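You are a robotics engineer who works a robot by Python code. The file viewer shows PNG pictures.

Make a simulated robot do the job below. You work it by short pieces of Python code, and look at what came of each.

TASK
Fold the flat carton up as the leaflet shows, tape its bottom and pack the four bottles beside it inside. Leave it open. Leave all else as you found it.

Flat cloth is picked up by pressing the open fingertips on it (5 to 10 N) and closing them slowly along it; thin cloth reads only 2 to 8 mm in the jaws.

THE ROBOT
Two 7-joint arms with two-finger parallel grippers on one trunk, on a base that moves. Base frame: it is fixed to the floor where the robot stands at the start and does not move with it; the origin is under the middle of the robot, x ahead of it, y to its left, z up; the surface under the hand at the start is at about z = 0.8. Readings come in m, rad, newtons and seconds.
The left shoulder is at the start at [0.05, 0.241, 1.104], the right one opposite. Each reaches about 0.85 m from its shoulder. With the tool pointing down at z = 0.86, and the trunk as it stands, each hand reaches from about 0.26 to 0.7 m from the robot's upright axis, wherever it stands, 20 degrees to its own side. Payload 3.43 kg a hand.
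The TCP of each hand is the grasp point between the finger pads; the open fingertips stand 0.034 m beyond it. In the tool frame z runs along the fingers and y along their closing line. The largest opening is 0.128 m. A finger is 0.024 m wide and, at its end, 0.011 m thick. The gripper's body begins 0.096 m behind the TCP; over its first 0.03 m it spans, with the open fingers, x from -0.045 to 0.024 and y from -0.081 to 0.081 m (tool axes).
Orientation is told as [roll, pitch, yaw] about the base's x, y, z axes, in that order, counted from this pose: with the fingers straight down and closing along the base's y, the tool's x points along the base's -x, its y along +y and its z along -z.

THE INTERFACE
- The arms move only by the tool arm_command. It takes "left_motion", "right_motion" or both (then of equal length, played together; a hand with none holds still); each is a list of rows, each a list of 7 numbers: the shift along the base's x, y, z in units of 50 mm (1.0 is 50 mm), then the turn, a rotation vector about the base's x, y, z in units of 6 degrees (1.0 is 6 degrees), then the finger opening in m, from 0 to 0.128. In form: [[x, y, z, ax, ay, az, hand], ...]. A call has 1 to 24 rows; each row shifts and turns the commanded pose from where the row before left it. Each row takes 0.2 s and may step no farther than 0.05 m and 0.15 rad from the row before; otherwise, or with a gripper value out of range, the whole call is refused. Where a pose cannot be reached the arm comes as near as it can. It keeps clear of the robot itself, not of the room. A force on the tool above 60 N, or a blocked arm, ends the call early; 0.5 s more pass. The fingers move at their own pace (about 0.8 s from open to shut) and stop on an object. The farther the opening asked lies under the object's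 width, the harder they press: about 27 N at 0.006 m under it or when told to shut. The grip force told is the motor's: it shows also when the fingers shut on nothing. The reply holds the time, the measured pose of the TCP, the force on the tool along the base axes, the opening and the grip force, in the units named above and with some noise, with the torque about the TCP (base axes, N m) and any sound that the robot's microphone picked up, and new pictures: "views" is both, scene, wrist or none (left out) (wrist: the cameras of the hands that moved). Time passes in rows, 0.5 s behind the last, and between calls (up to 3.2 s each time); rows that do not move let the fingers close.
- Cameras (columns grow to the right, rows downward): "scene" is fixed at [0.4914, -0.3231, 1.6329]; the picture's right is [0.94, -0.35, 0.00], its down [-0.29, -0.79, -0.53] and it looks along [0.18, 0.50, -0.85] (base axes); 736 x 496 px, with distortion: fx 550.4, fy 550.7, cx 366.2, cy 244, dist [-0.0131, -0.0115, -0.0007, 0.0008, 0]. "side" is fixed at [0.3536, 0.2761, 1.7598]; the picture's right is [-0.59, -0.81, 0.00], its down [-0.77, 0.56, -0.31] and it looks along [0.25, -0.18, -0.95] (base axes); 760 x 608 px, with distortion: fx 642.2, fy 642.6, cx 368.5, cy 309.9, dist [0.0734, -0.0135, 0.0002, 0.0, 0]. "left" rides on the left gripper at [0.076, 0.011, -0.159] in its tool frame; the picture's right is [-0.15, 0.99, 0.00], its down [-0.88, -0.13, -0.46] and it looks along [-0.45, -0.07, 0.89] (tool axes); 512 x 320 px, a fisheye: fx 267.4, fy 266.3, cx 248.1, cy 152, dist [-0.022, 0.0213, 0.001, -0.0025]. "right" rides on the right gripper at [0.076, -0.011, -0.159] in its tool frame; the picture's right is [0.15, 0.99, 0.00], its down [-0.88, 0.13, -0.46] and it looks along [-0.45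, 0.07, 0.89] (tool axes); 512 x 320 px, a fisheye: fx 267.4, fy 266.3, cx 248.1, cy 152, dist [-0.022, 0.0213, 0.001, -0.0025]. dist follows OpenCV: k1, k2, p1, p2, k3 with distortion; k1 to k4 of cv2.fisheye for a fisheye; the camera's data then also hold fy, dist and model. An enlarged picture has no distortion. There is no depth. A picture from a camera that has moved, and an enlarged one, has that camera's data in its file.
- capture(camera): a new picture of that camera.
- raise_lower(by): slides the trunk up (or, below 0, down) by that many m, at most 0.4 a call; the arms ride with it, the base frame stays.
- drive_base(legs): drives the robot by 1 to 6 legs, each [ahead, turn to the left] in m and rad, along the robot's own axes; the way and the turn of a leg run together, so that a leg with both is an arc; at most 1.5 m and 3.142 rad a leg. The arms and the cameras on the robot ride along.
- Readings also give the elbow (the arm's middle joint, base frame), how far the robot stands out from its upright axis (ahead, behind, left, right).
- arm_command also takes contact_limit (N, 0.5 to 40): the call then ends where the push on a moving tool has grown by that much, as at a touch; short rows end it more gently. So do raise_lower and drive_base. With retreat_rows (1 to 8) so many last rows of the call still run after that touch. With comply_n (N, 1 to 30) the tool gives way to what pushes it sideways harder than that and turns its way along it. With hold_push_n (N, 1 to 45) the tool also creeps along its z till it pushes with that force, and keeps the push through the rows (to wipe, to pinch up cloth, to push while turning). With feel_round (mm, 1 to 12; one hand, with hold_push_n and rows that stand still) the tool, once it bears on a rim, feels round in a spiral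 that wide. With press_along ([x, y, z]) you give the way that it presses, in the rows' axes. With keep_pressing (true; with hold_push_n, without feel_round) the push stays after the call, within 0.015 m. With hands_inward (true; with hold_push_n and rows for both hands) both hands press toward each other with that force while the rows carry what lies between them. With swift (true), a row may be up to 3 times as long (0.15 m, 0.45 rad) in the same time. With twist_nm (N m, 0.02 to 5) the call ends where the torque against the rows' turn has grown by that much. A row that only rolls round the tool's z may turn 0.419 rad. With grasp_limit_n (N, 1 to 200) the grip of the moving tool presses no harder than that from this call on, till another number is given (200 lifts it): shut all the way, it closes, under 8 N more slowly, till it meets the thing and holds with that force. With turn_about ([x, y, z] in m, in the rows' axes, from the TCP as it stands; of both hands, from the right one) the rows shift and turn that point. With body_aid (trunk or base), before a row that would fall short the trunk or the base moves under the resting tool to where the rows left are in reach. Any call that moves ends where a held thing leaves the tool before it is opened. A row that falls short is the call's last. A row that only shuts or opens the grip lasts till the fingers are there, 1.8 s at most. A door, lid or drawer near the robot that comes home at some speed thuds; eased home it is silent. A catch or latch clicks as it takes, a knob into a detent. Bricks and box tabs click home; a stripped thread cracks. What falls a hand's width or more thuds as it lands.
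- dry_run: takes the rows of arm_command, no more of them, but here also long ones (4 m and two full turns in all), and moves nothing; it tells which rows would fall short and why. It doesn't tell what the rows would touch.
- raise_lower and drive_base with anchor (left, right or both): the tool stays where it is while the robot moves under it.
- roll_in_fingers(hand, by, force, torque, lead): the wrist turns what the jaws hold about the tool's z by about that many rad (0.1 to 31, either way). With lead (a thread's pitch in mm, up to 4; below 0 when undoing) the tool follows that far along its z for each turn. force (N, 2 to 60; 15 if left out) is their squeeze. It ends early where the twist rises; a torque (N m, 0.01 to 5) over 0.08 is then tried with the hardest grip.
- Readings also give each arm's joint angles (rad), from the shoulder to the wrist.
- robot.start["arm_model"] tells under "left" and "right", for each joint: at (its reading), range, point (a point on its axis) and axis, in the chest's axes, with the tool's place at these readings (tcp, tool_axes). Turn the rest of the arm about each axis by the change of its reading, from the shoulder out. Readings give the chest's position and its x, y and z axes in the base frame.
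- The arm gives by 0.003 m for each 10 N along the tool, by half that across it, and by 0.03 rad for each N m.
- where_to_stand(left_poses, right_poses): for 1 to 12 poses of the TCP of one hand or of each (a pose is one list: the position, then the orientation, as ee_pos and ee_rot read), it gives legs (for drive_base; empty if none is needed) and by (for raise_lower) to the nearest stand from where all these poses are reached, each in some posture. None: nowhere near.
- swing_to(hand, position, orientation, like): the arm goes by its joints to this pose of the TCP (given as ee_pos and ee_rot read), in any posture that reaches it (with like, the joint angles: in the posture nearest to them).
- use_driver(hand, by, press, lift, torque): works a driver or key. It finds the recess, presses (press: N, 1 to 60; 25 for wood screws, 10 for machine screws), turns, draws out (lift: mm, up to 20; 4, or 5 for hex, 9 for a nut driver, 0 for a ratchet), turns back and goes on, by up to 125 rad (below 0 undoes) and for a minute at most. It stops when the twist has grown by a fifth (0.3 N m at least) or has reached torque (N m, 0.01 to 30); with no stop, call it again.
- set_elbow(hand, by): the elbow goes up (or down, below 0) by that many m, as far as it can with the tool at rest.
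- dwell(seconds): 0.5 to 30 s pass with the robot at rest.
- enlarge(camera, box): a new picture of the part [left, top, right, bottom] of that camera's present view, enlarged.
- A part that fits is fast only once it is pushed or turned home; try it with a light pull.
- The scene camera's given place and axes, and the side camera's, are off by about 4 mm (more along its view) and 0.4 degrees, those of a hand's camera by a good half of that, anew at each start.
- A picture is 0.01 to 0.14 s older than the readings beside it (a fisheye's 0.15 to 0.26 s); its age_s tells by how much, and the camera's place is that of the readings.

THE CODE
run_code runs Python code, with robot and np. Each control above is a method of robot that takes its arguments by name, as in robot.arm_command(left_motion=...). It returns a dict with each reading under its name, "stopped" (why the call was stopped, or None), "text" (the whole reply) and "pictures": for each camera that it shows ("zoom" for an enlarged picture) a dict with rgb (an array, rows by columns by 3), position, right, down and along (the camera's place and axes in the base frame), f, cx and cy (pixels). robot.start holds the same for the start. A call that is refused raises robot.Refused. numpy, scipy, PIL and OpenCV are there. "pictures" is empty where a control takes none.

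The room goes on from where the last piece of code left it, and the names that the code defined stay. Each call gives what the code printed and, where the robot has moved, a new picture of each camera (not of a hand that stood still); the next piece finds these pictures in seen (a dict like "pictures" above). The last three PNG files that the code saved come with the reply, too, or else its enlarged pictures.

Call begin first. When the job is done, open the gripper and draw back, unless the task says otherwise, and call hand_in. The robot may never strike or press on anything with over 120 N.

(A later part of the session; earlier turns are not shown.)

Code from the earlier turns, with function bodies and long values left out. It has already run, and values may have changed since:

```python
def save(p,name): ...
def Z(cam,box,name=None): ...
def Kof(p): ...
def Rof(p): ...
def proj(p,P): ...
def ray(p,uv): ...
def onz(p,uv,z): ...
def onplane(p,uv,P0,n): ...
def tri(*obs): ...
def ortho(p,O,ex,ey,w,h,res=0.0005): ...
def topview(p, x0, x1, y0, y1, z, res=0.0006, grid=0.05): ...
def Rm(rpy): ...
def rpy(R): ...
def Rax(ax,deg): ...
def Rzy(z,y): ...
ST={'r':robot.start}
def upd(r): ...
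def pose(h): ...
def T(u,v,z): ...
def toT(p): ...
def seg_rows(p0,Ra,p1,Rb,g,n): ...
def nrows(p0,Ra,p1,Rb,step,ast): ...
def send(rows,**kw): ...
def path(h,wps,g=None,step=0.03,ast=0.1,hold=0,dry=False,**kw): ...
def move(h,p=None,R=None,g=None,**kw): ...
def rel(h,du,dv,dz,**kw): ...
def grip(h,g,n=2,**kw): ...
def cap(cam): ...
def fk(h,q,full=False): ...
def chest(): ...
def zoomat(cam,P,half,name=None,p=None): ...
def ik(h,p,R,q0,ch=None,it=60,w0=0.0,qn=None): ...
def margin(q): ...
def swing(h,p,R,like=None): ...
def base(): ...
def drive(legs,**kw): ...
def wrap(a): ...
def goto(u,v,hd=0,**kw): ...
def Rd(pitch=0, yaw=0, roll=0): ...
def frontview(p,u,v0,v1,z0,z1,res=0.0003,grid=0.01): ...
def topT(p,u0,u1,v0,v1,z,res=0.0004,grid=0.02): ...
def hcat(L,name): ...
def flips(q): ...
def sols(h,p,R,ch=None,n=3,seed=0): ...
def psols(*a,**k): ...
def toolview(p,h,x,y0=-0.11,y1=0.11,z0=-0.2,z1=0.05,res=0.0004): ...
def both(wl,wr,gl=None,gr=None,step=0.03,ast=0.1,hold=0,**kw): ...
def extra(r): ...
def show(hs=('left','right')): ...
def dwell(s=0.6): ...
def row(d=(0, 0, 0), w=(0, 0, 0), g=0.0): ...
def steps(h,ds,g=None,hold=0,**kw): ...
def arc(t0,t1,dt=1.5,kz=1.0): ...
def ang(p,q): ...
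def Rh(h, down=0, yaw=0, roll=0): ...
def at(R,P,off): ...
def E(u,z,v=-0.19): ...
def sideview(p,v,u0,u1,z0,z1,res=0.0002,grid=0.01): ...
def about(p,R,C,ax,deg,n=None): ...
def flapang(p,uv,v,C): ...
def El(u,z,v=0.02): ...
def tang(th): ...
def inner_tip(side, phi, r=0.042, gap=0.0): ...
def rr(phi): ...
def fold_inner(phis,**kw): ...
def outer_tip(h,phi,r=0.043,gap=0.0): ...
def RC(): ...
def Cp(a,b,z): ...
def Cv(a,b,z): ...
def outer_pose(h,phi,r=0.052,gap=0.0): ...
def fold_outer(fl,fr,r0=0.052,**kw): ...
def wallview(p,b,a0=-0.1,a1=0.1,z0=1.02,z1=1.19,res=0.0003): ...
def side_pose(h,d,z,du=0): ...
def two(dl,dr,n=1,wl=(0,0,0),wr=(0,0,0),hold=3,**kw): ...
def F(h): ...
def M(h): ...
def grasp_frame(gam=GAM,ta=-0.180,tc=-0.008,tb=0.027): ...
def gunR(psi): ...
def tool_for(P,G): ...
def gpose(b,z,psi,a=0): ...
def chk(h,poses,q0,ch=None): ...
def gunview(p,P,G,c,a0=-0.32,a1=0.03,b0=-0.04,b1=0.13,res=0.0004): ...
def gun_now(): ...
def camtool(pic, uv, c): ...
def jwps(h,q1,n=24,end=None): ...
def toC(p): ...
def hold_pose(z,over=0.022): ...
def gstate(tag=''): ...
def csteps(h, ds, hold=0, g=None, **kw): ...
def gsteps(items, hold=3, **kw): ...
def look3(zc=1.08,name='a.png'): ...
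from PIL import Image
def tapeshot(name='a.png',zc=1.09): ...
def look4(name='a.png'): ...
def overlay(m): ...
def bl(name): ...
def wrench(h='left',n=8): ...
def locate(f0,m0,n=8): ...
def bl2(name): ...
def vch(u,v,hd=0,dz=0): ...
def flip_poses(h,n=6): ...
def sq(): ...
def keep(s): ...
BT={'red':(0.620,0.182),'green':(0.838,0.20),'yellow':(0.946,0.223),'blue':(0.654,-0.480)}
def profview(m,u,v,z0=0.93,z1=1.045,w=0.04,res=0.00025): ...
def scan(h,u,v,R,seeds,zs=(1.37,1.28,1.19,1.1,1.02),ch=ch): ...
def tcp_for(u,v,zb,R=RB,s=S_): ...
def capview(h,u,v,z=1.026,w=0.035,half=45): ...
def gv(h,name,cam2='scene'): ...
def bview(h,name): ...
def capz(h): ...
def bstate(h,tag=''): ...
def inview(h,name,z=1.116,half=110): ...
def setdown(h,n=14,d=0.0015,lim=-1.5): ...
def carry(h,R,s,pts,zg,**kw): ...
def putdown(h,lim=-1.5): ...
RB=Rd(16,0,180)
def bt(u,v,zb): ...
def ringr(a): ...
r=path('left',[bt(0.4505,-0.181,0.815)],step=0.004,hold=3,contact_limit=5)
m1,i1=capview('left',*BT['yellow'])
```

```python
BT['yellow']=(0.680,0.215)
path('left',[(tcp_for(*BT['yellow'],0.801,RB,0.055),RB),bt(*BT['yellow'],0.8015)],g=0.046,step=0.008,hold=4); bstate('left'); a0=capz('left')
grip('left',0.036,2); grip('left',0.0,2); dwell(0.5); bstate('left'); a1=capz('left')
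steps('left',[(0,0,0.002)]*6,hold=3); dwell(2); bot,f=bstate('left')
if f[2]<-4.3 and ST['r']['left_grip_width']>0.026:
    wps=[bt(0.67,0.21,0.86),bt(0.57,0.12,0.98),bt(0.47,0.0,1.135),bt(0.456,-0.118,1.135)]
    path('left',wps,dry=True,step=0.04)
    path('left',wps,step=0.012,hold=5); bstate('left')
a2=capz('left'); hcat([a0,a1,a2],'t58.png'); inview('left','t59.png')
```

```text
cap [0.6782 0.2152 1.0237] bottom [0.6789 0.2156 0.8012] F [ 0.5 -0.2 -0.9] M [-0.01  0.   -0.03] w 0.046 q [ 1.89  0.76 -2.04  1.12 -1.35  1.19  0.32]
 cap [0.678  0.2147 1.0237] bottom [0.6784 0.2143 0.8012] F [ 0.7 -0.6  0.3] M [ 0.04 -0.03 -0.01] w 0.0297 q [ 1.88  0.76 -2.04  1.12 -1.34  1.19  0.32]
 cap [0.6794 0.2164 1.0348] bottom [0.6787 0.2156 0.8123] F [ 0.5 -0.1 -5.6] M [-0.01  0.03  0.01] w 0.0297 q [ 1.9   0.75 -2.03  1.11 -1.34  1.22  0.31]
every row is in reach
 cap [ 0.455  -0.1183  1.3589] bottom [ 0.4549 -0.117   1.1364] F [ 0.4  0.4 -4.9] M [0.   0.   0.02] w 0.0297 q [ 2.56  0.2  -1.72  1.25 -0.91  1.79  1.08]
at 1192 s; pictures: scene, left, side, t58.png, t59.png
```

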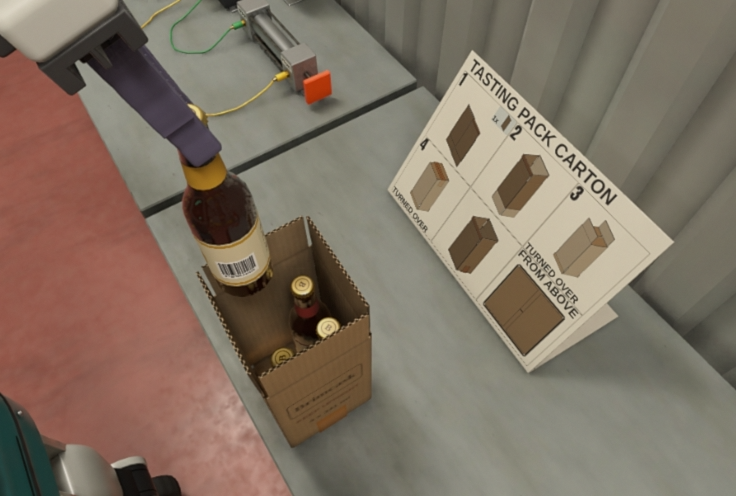

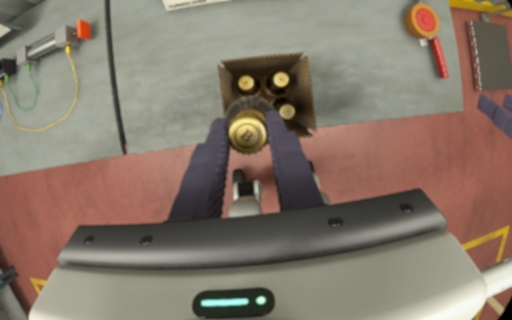

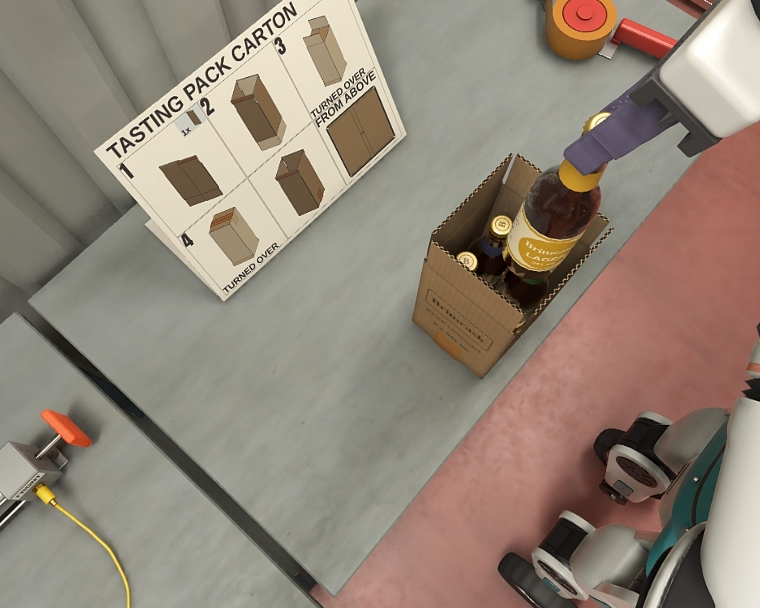

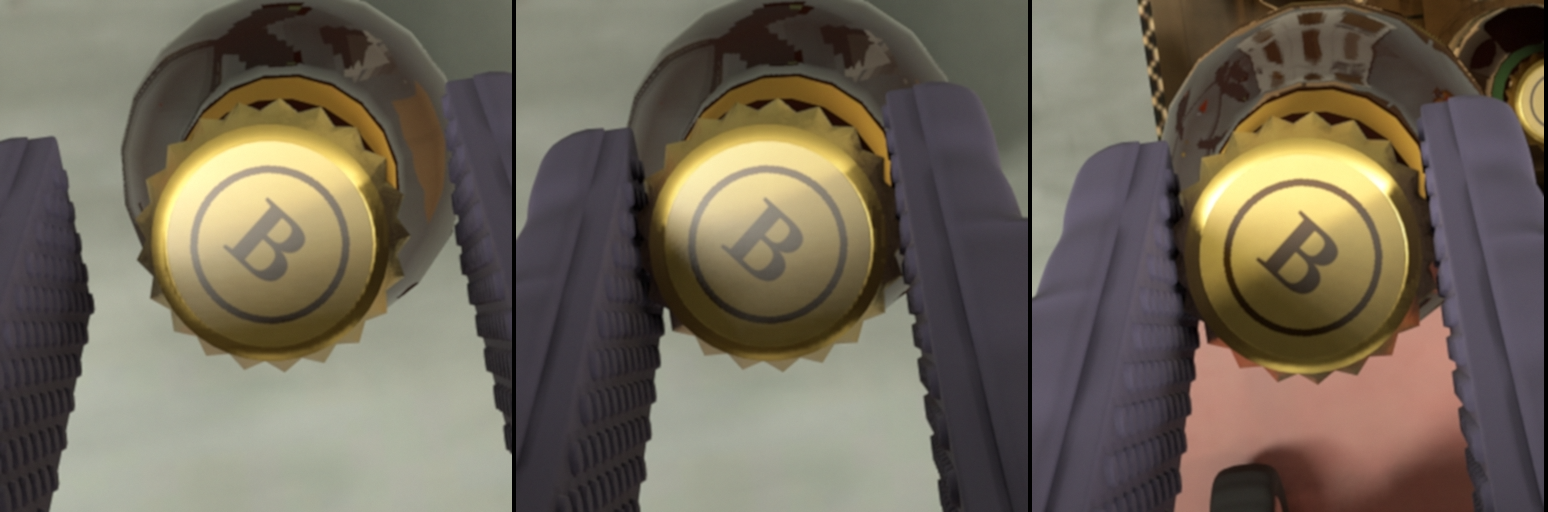

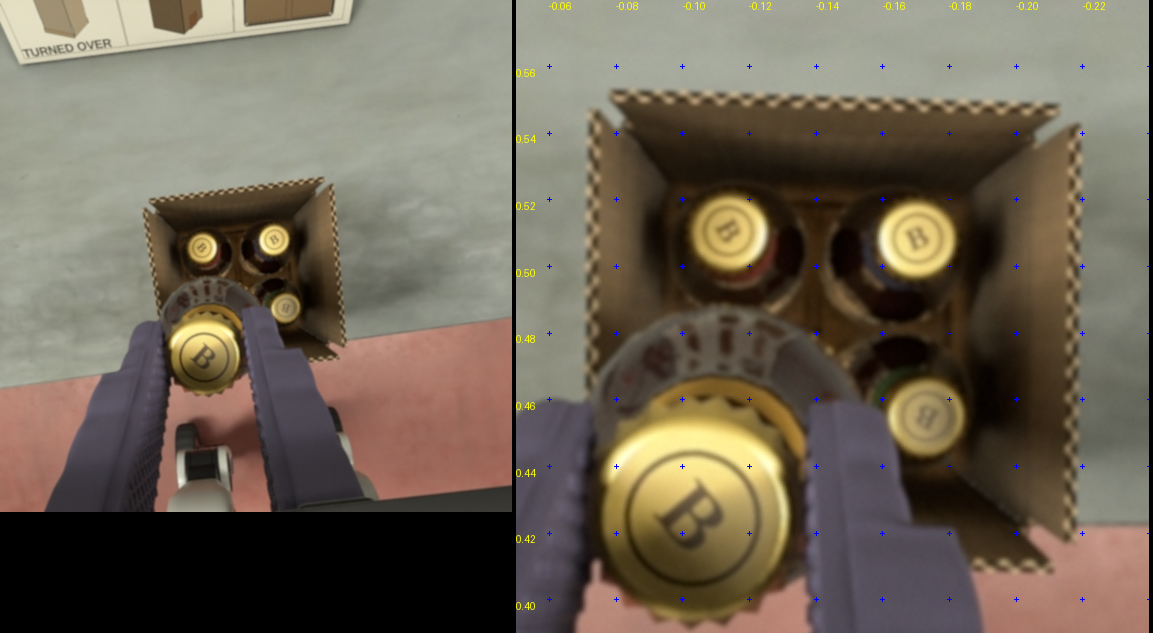

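```python
r=path('left',[bt(0.455,-0.118,1.09)],step=0.006,hold=2,contact_limit=3.5); bstate('left')
if not r['stopped']:
    r=path('left',[bt(0.452,-0.115,1.02),bt(0.4497,-0.1125,0.975)],step=0.01,hold=4,contact_limit=4); bstate('left')
if not r['stopped']:
    r=path('left',[bt(0.4497,-0.1125,0.90)],step=0.006,hold=3,contact_limit=3.5); bstate('left')
if not r['stopped']:
    r=path('left',[bt(0.4497,-0.1125,0.845)],step=0.006,hold=4,contact_limit=4); bstate('left')
inview('left','t60.png',z=1.046,half=150)
```

```text
cap [ 0.4539 -0.1205  1.3129] bottom [ 0.4543 -0.1218  1.0904] F [-0.1  0.2 -7.3] M [-0.01  0.06 -0.02] w 0.0297 q [ 2.52  0.26 -1.74  1.44 -0.94  1.67  1.16]
 cap [ 0.4495 -0.1113  1.1973] bottom [ 0.449  -0.1107  0.9748] F [ 0.   0.2 -5.7] M [-0.02  0.   -0.01] w 0.0297 q [ 2.42  0.35 -1.84  1.79 -1.06  1.42  1.34]
 cap [ 0.4496 -0.1134  1.121 ] bottom [ 0.4504 -0.1132  0.8985] F [-0.5 -0.6 -5.1] M [-0.01  0.03 -0.01] w 0.0297 q [ 2.34  0.34 -1.93  1.94 -1.19  1.25  1.46]
 cap [ 0.4497 -0.1108  1.0688] bottom [ 0.4506 -0.1106  0.8463] F [-0.2  1.  -5.8] M [ 0.04  0.03 -0.01] w 0.0297 q [ 2.28  0.31 -2.01  2.   -1.31  1.14  1.55]
at 1207 s; pictures: scene, left, side, t60.png
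```

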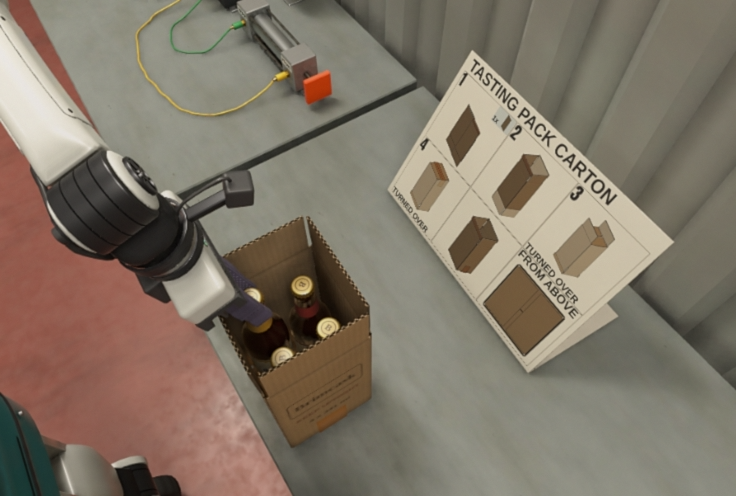

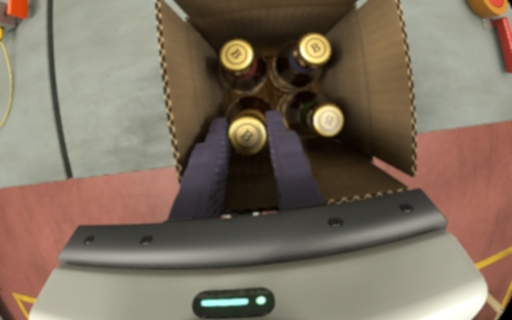

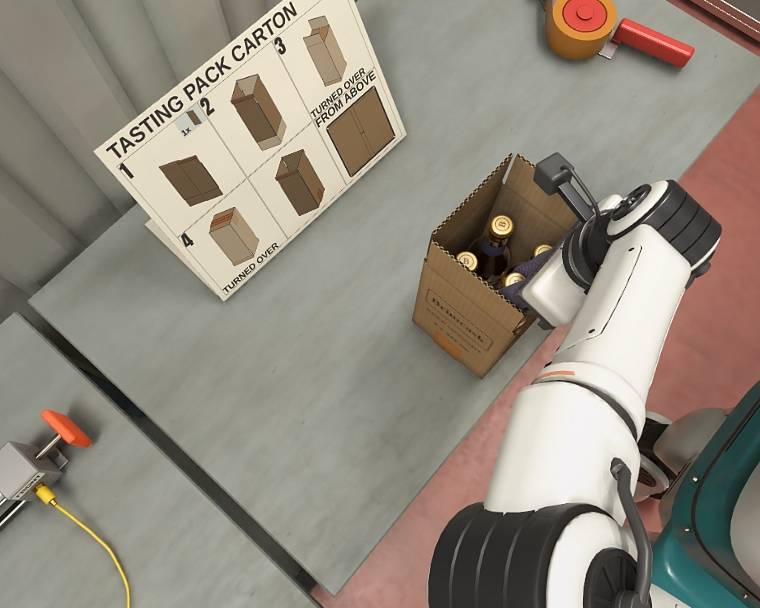

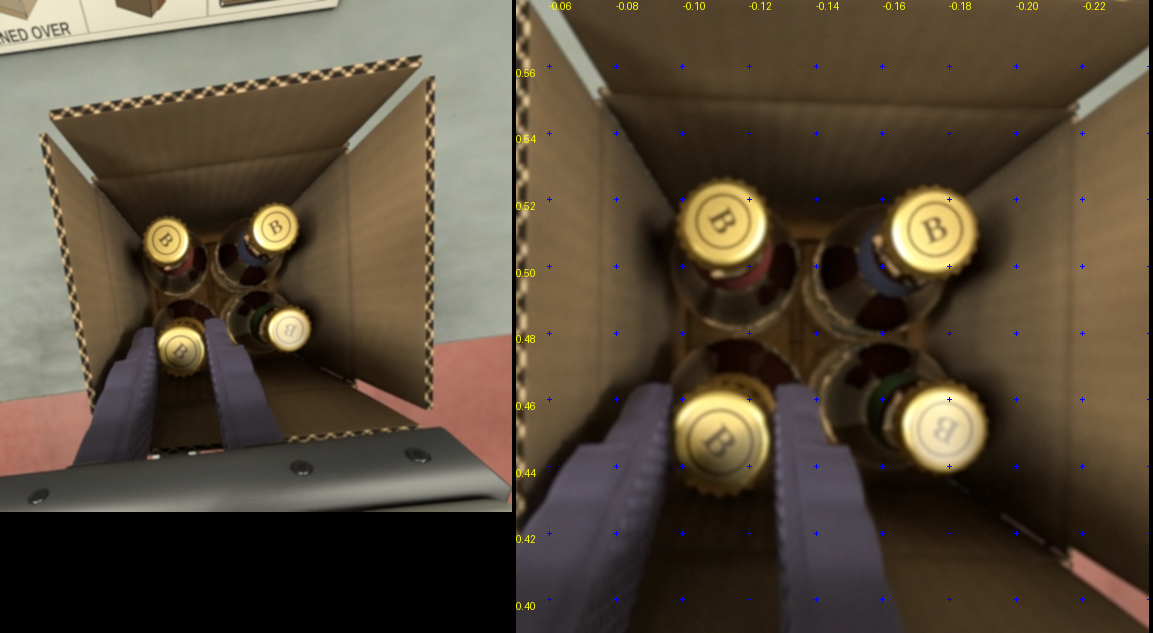

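```python
r=path('left',[bt(0.4502,-0.112,0.815)],step=0.004,hold=3,contact_limit=5); bot,f=bstate('left')
if setdown('left',d=0.0012):
    grip('left',0.035,4); print(F('left').round(1),ST['r']['left_grip_width'])
    steps('left',[(0,0,0.005)]*6,hold=2); print(F('left').round(1))
    steps('left',[(0.003,-0.004,0.017)]*8,hold=3); grip('left',0.11,4); print(F('left').round(1),toT(pose('left')[0]))
inview('left','t61.png',z=1.034,half=110)
```

```text
cap [ 0.4512 -0.1119  1.0369] bottom [ 0.4505 -0.1119  0.8144] F [ 0.   0.1 -5.6] M [ 0.01  0.07 -0.03] w 0.0297 q [ 2.22  0.29 -2.06  2.02 -1.38  1.09  1.6 ]
 cap [ 0.4507 -0.1125  1.0374] bottom [ 0.45   -0.1125  0.8149] F [ 1.2  0.2 -5.8] M [-0.03  0.06 -0.02] w 0.0297 q [ 2.22  0.28 -2.06  2.02 -1.38  1.09  1.6 ]
 cap [ 0.451  -0.1127  1.0352] bottom [ 0.4502 -0.1127  0.8127] F [ 0.4 -0.3 -5.1] M [ 0.02  0.09 -0.01] w 0.0294 q [ 2.22  0.28 -2.06  2.02 -1.38  1.09  1.6 ]
 cap [ 0.4505 -0.1118  1.0335] bottom [ 0.4496 -0.1113  0.811 ] F [ 0.8  0.3 -3.5] M [ 0.03  0.12 -0.03] w 0.0297 q [ 2.22  0.28 -2.06  2.02 -1.39  1.09  1.61]
 cap [ 0.4502 -0.1109  1.0326] bottom [ 0.4497 -0.1109  0.8101] F [ 1.5  0.4 -5.8] M [ 0.03  0.08 -0.01] w 0.0297 q [ 2.22  0.28 -2.06  2.02 -1.39  1.09  1.61]
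 cap [ 0.4511 -0.1128  1.0325] bottom [ 0.4506 -0.1128  0.81  ] F [-0.1  0.3 -4.8] M [ 0.01  0.11 -0.05] w 0.0297 q [ 2.21  0.28 -2.06  2.02 -1.39  1.08  1.61]
 cap [ 0.4509 -0.1125  1.032 ] bottom [ 0.45   -0.1125  0.8095] F [ 0.4  0.  -3.2] M [ 0.03  0.14 -0.01] w 0.0294 q [ 2.21  0.28 -2.07  2.02 -1.39  1.08  1.61]
 cap [ 0.4501 -0.1123  1.0324] bottom [ 0.4492 -0.1121  0.8099] F [ 0.5 -0.2  0.4] M [ 0.02  0.14 -0.03] w 0.0294 q [ 2.21  0.28 -2.07  2.02 -1.4   1.08  1.61]
[-0.2 -0.4  1.6] 0.0348
[-0.3  0.5  0.1]
[ 0.1  1.5 -0.3] [ 0.4703 -0.143   1.2098]
at 1224 s; pictures: scene, left, side, t61.png
```

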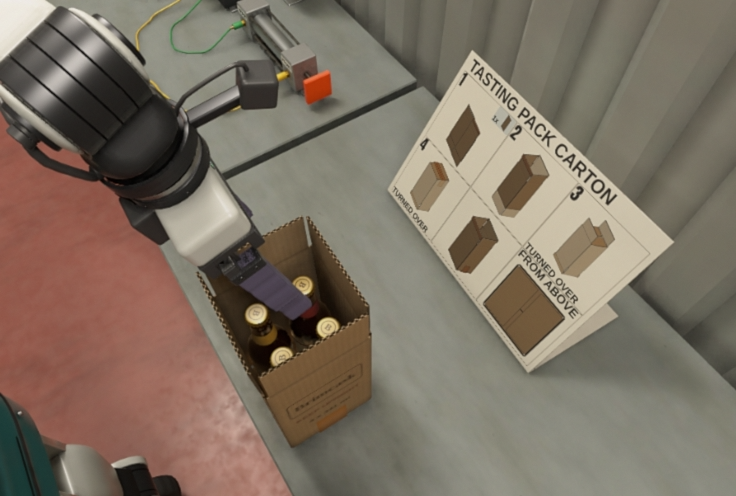

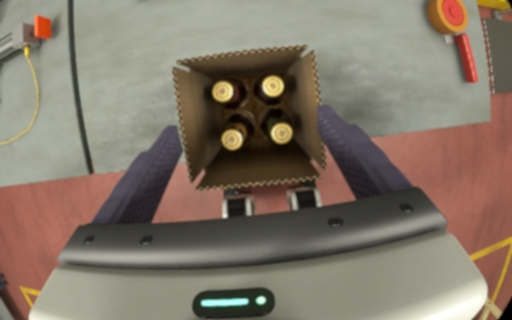

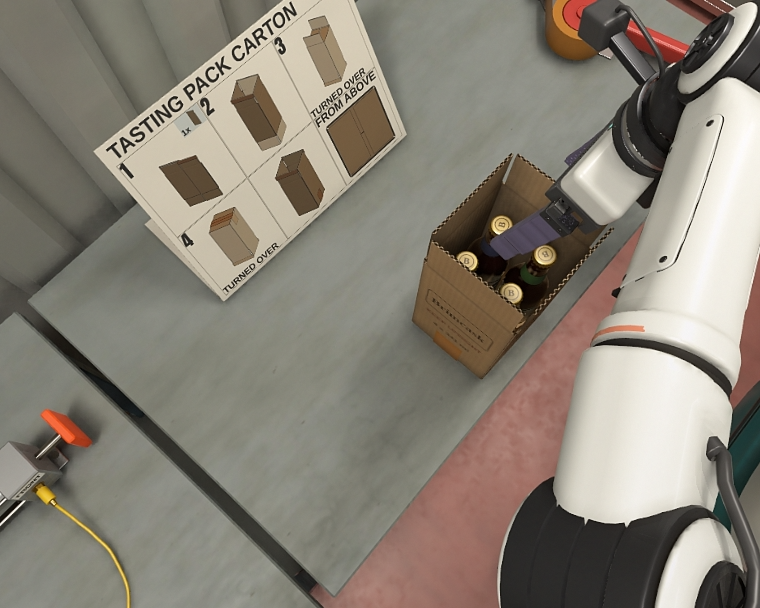

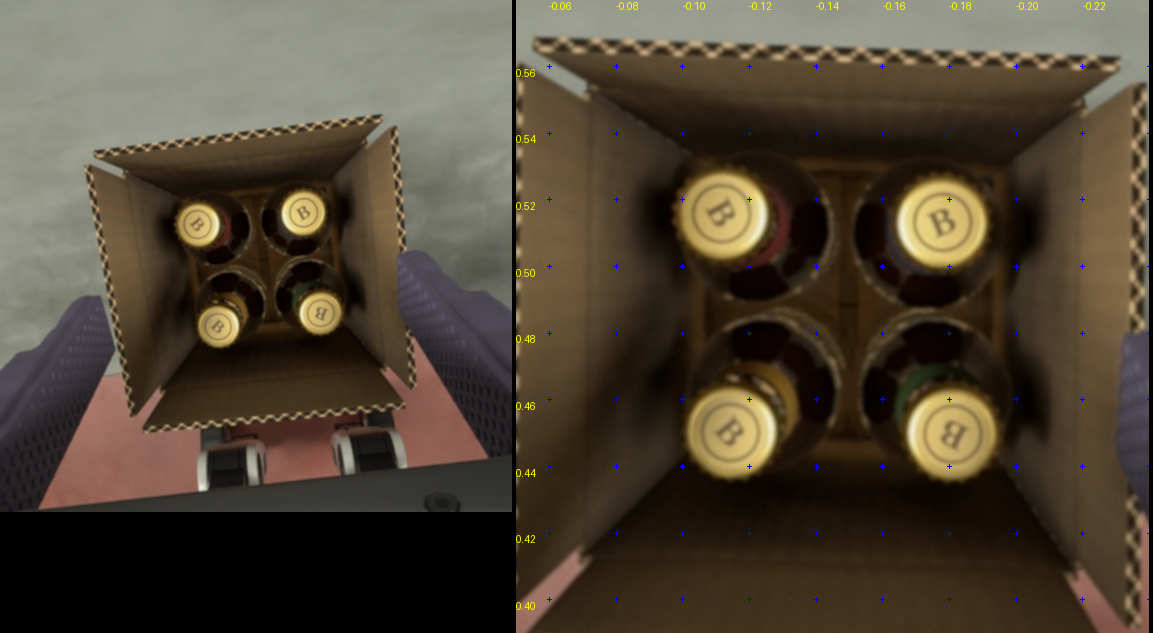

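```python
path('left',[(T(0.47,-0.10,1.25),RB),(T(0.47,0.15,1.25),RB)],g=0.10,step=0.025,hold=1); grip('right',0.10,3)
drive([[-0.40,0]]); dwell(3)
s0=robot.start['pictures']; c1=cap('scene'); c2=cap('side')
hcat([s0['scene']['rgb'],c1['rgb']],'f1.png')
hcat([s0['side']['rgb'],c2['rgb']],'f2.png')
m=Z('scene',[380,40,690,380]); ma=zoomat('scene',Cp(0,-0.074,0.85),55); mb=zoomat('side',Cp(0,0.074,0.85),55)
hcat([m['rgb'],np.array(Image.fromarray(ma['rgb']).resize((600,406))),np.array(Image.fromarray(mb['rgb']).resize((600,480)))],'f3.png')
```

```text
base T [-0.3652 -0.1471] head -0.6 None
at 1234 s; pictures: scene, right, left, side, f1.png, f2.png, f3.png
```

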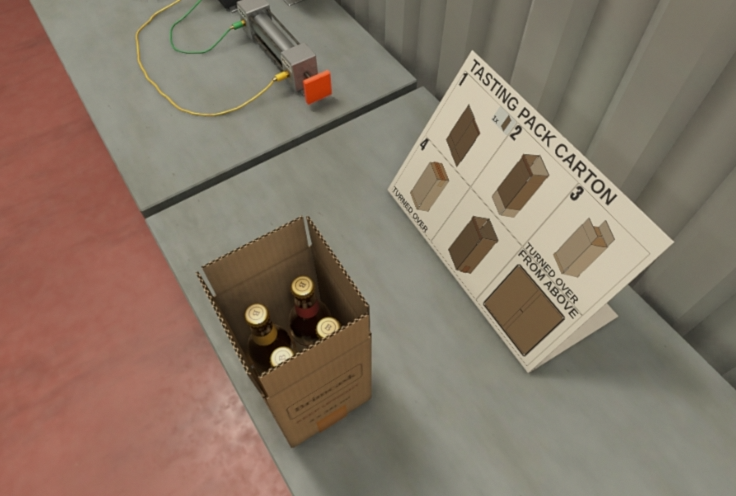

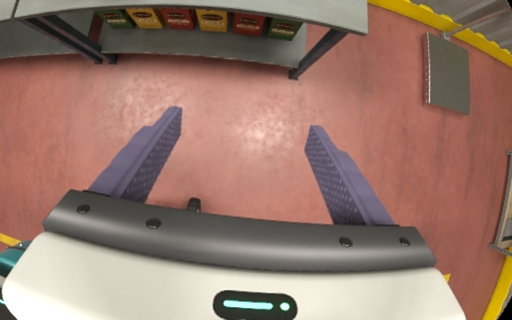

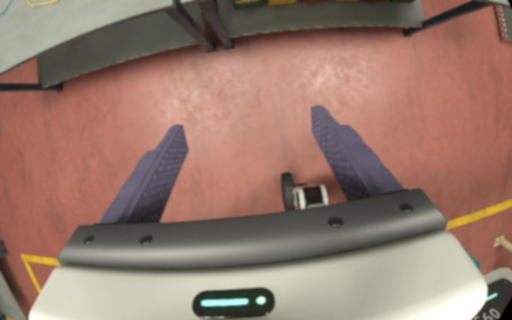

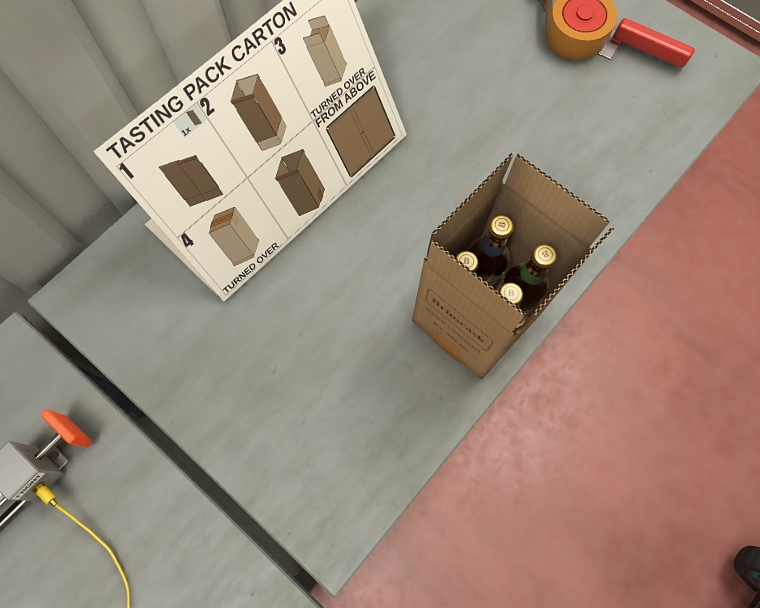

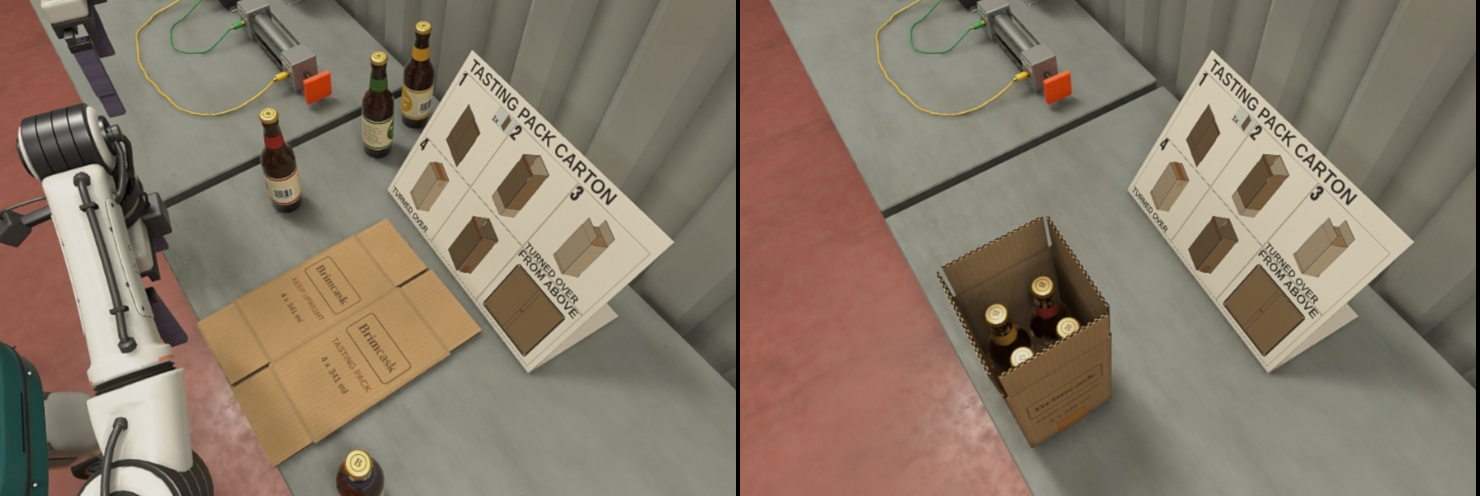

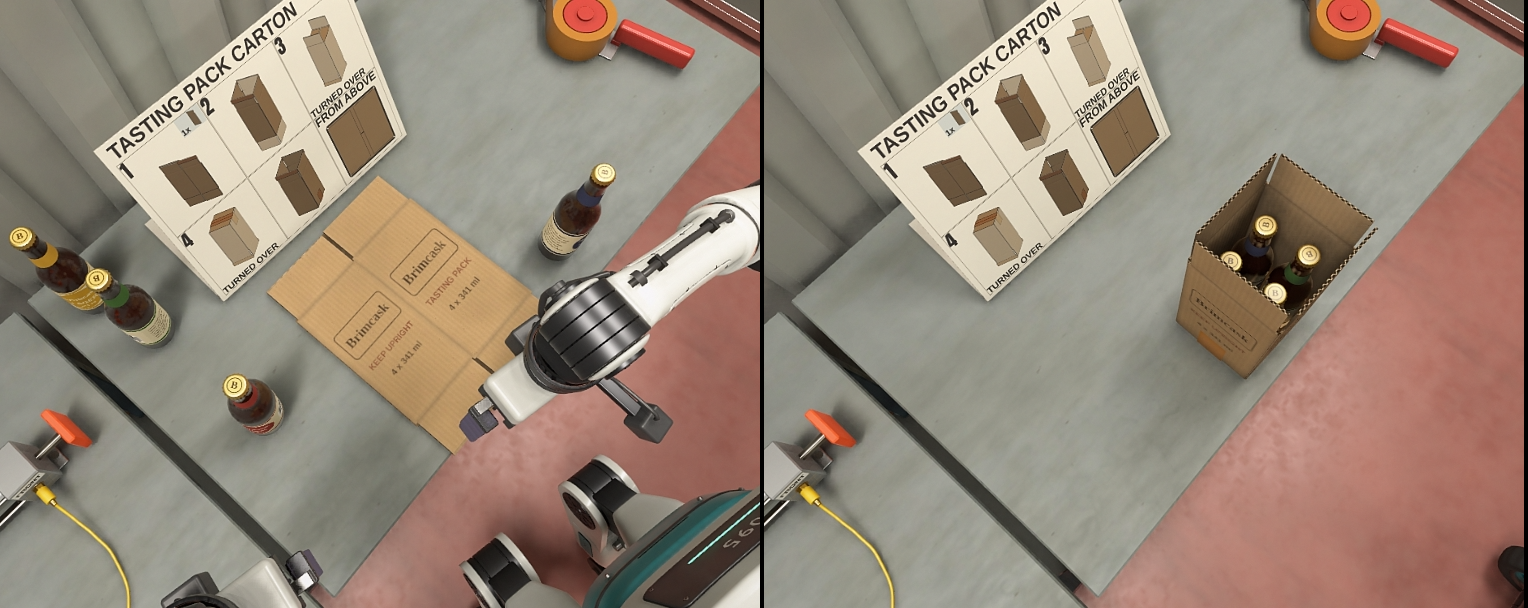

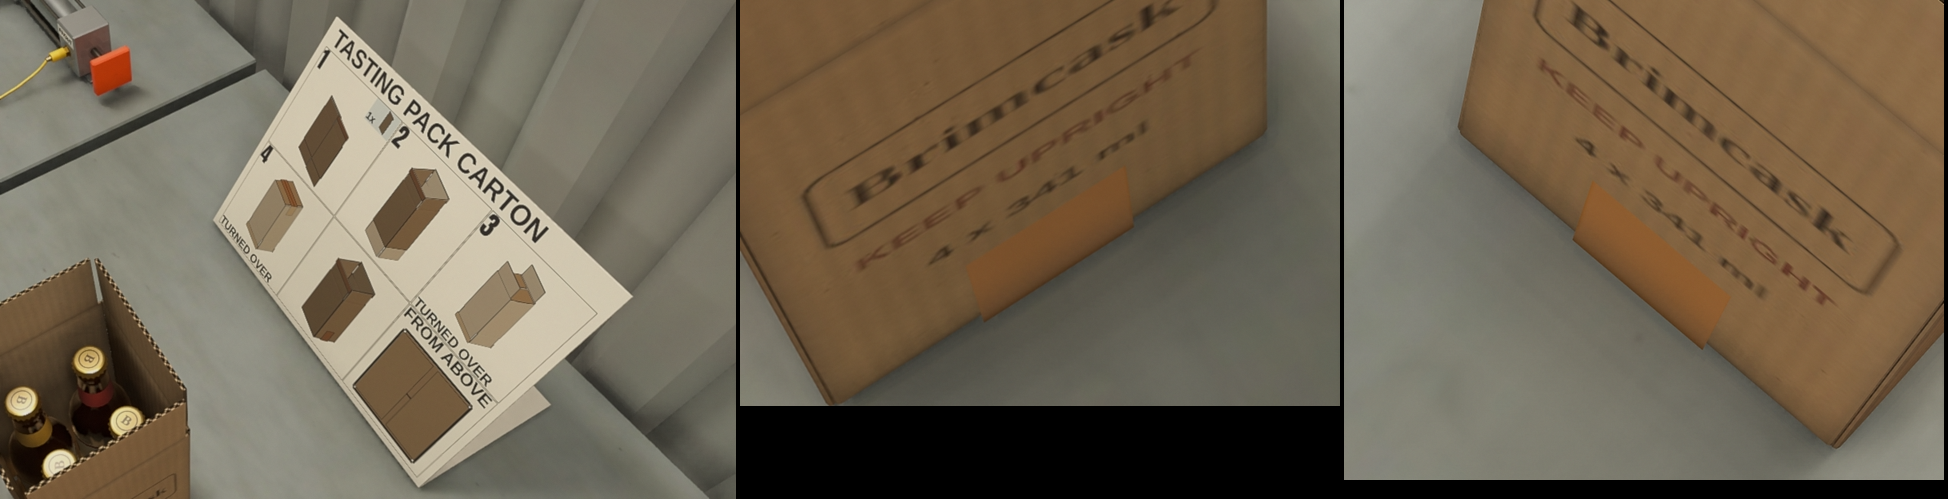

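Request:
hand_in()

```text
Handed in.
```

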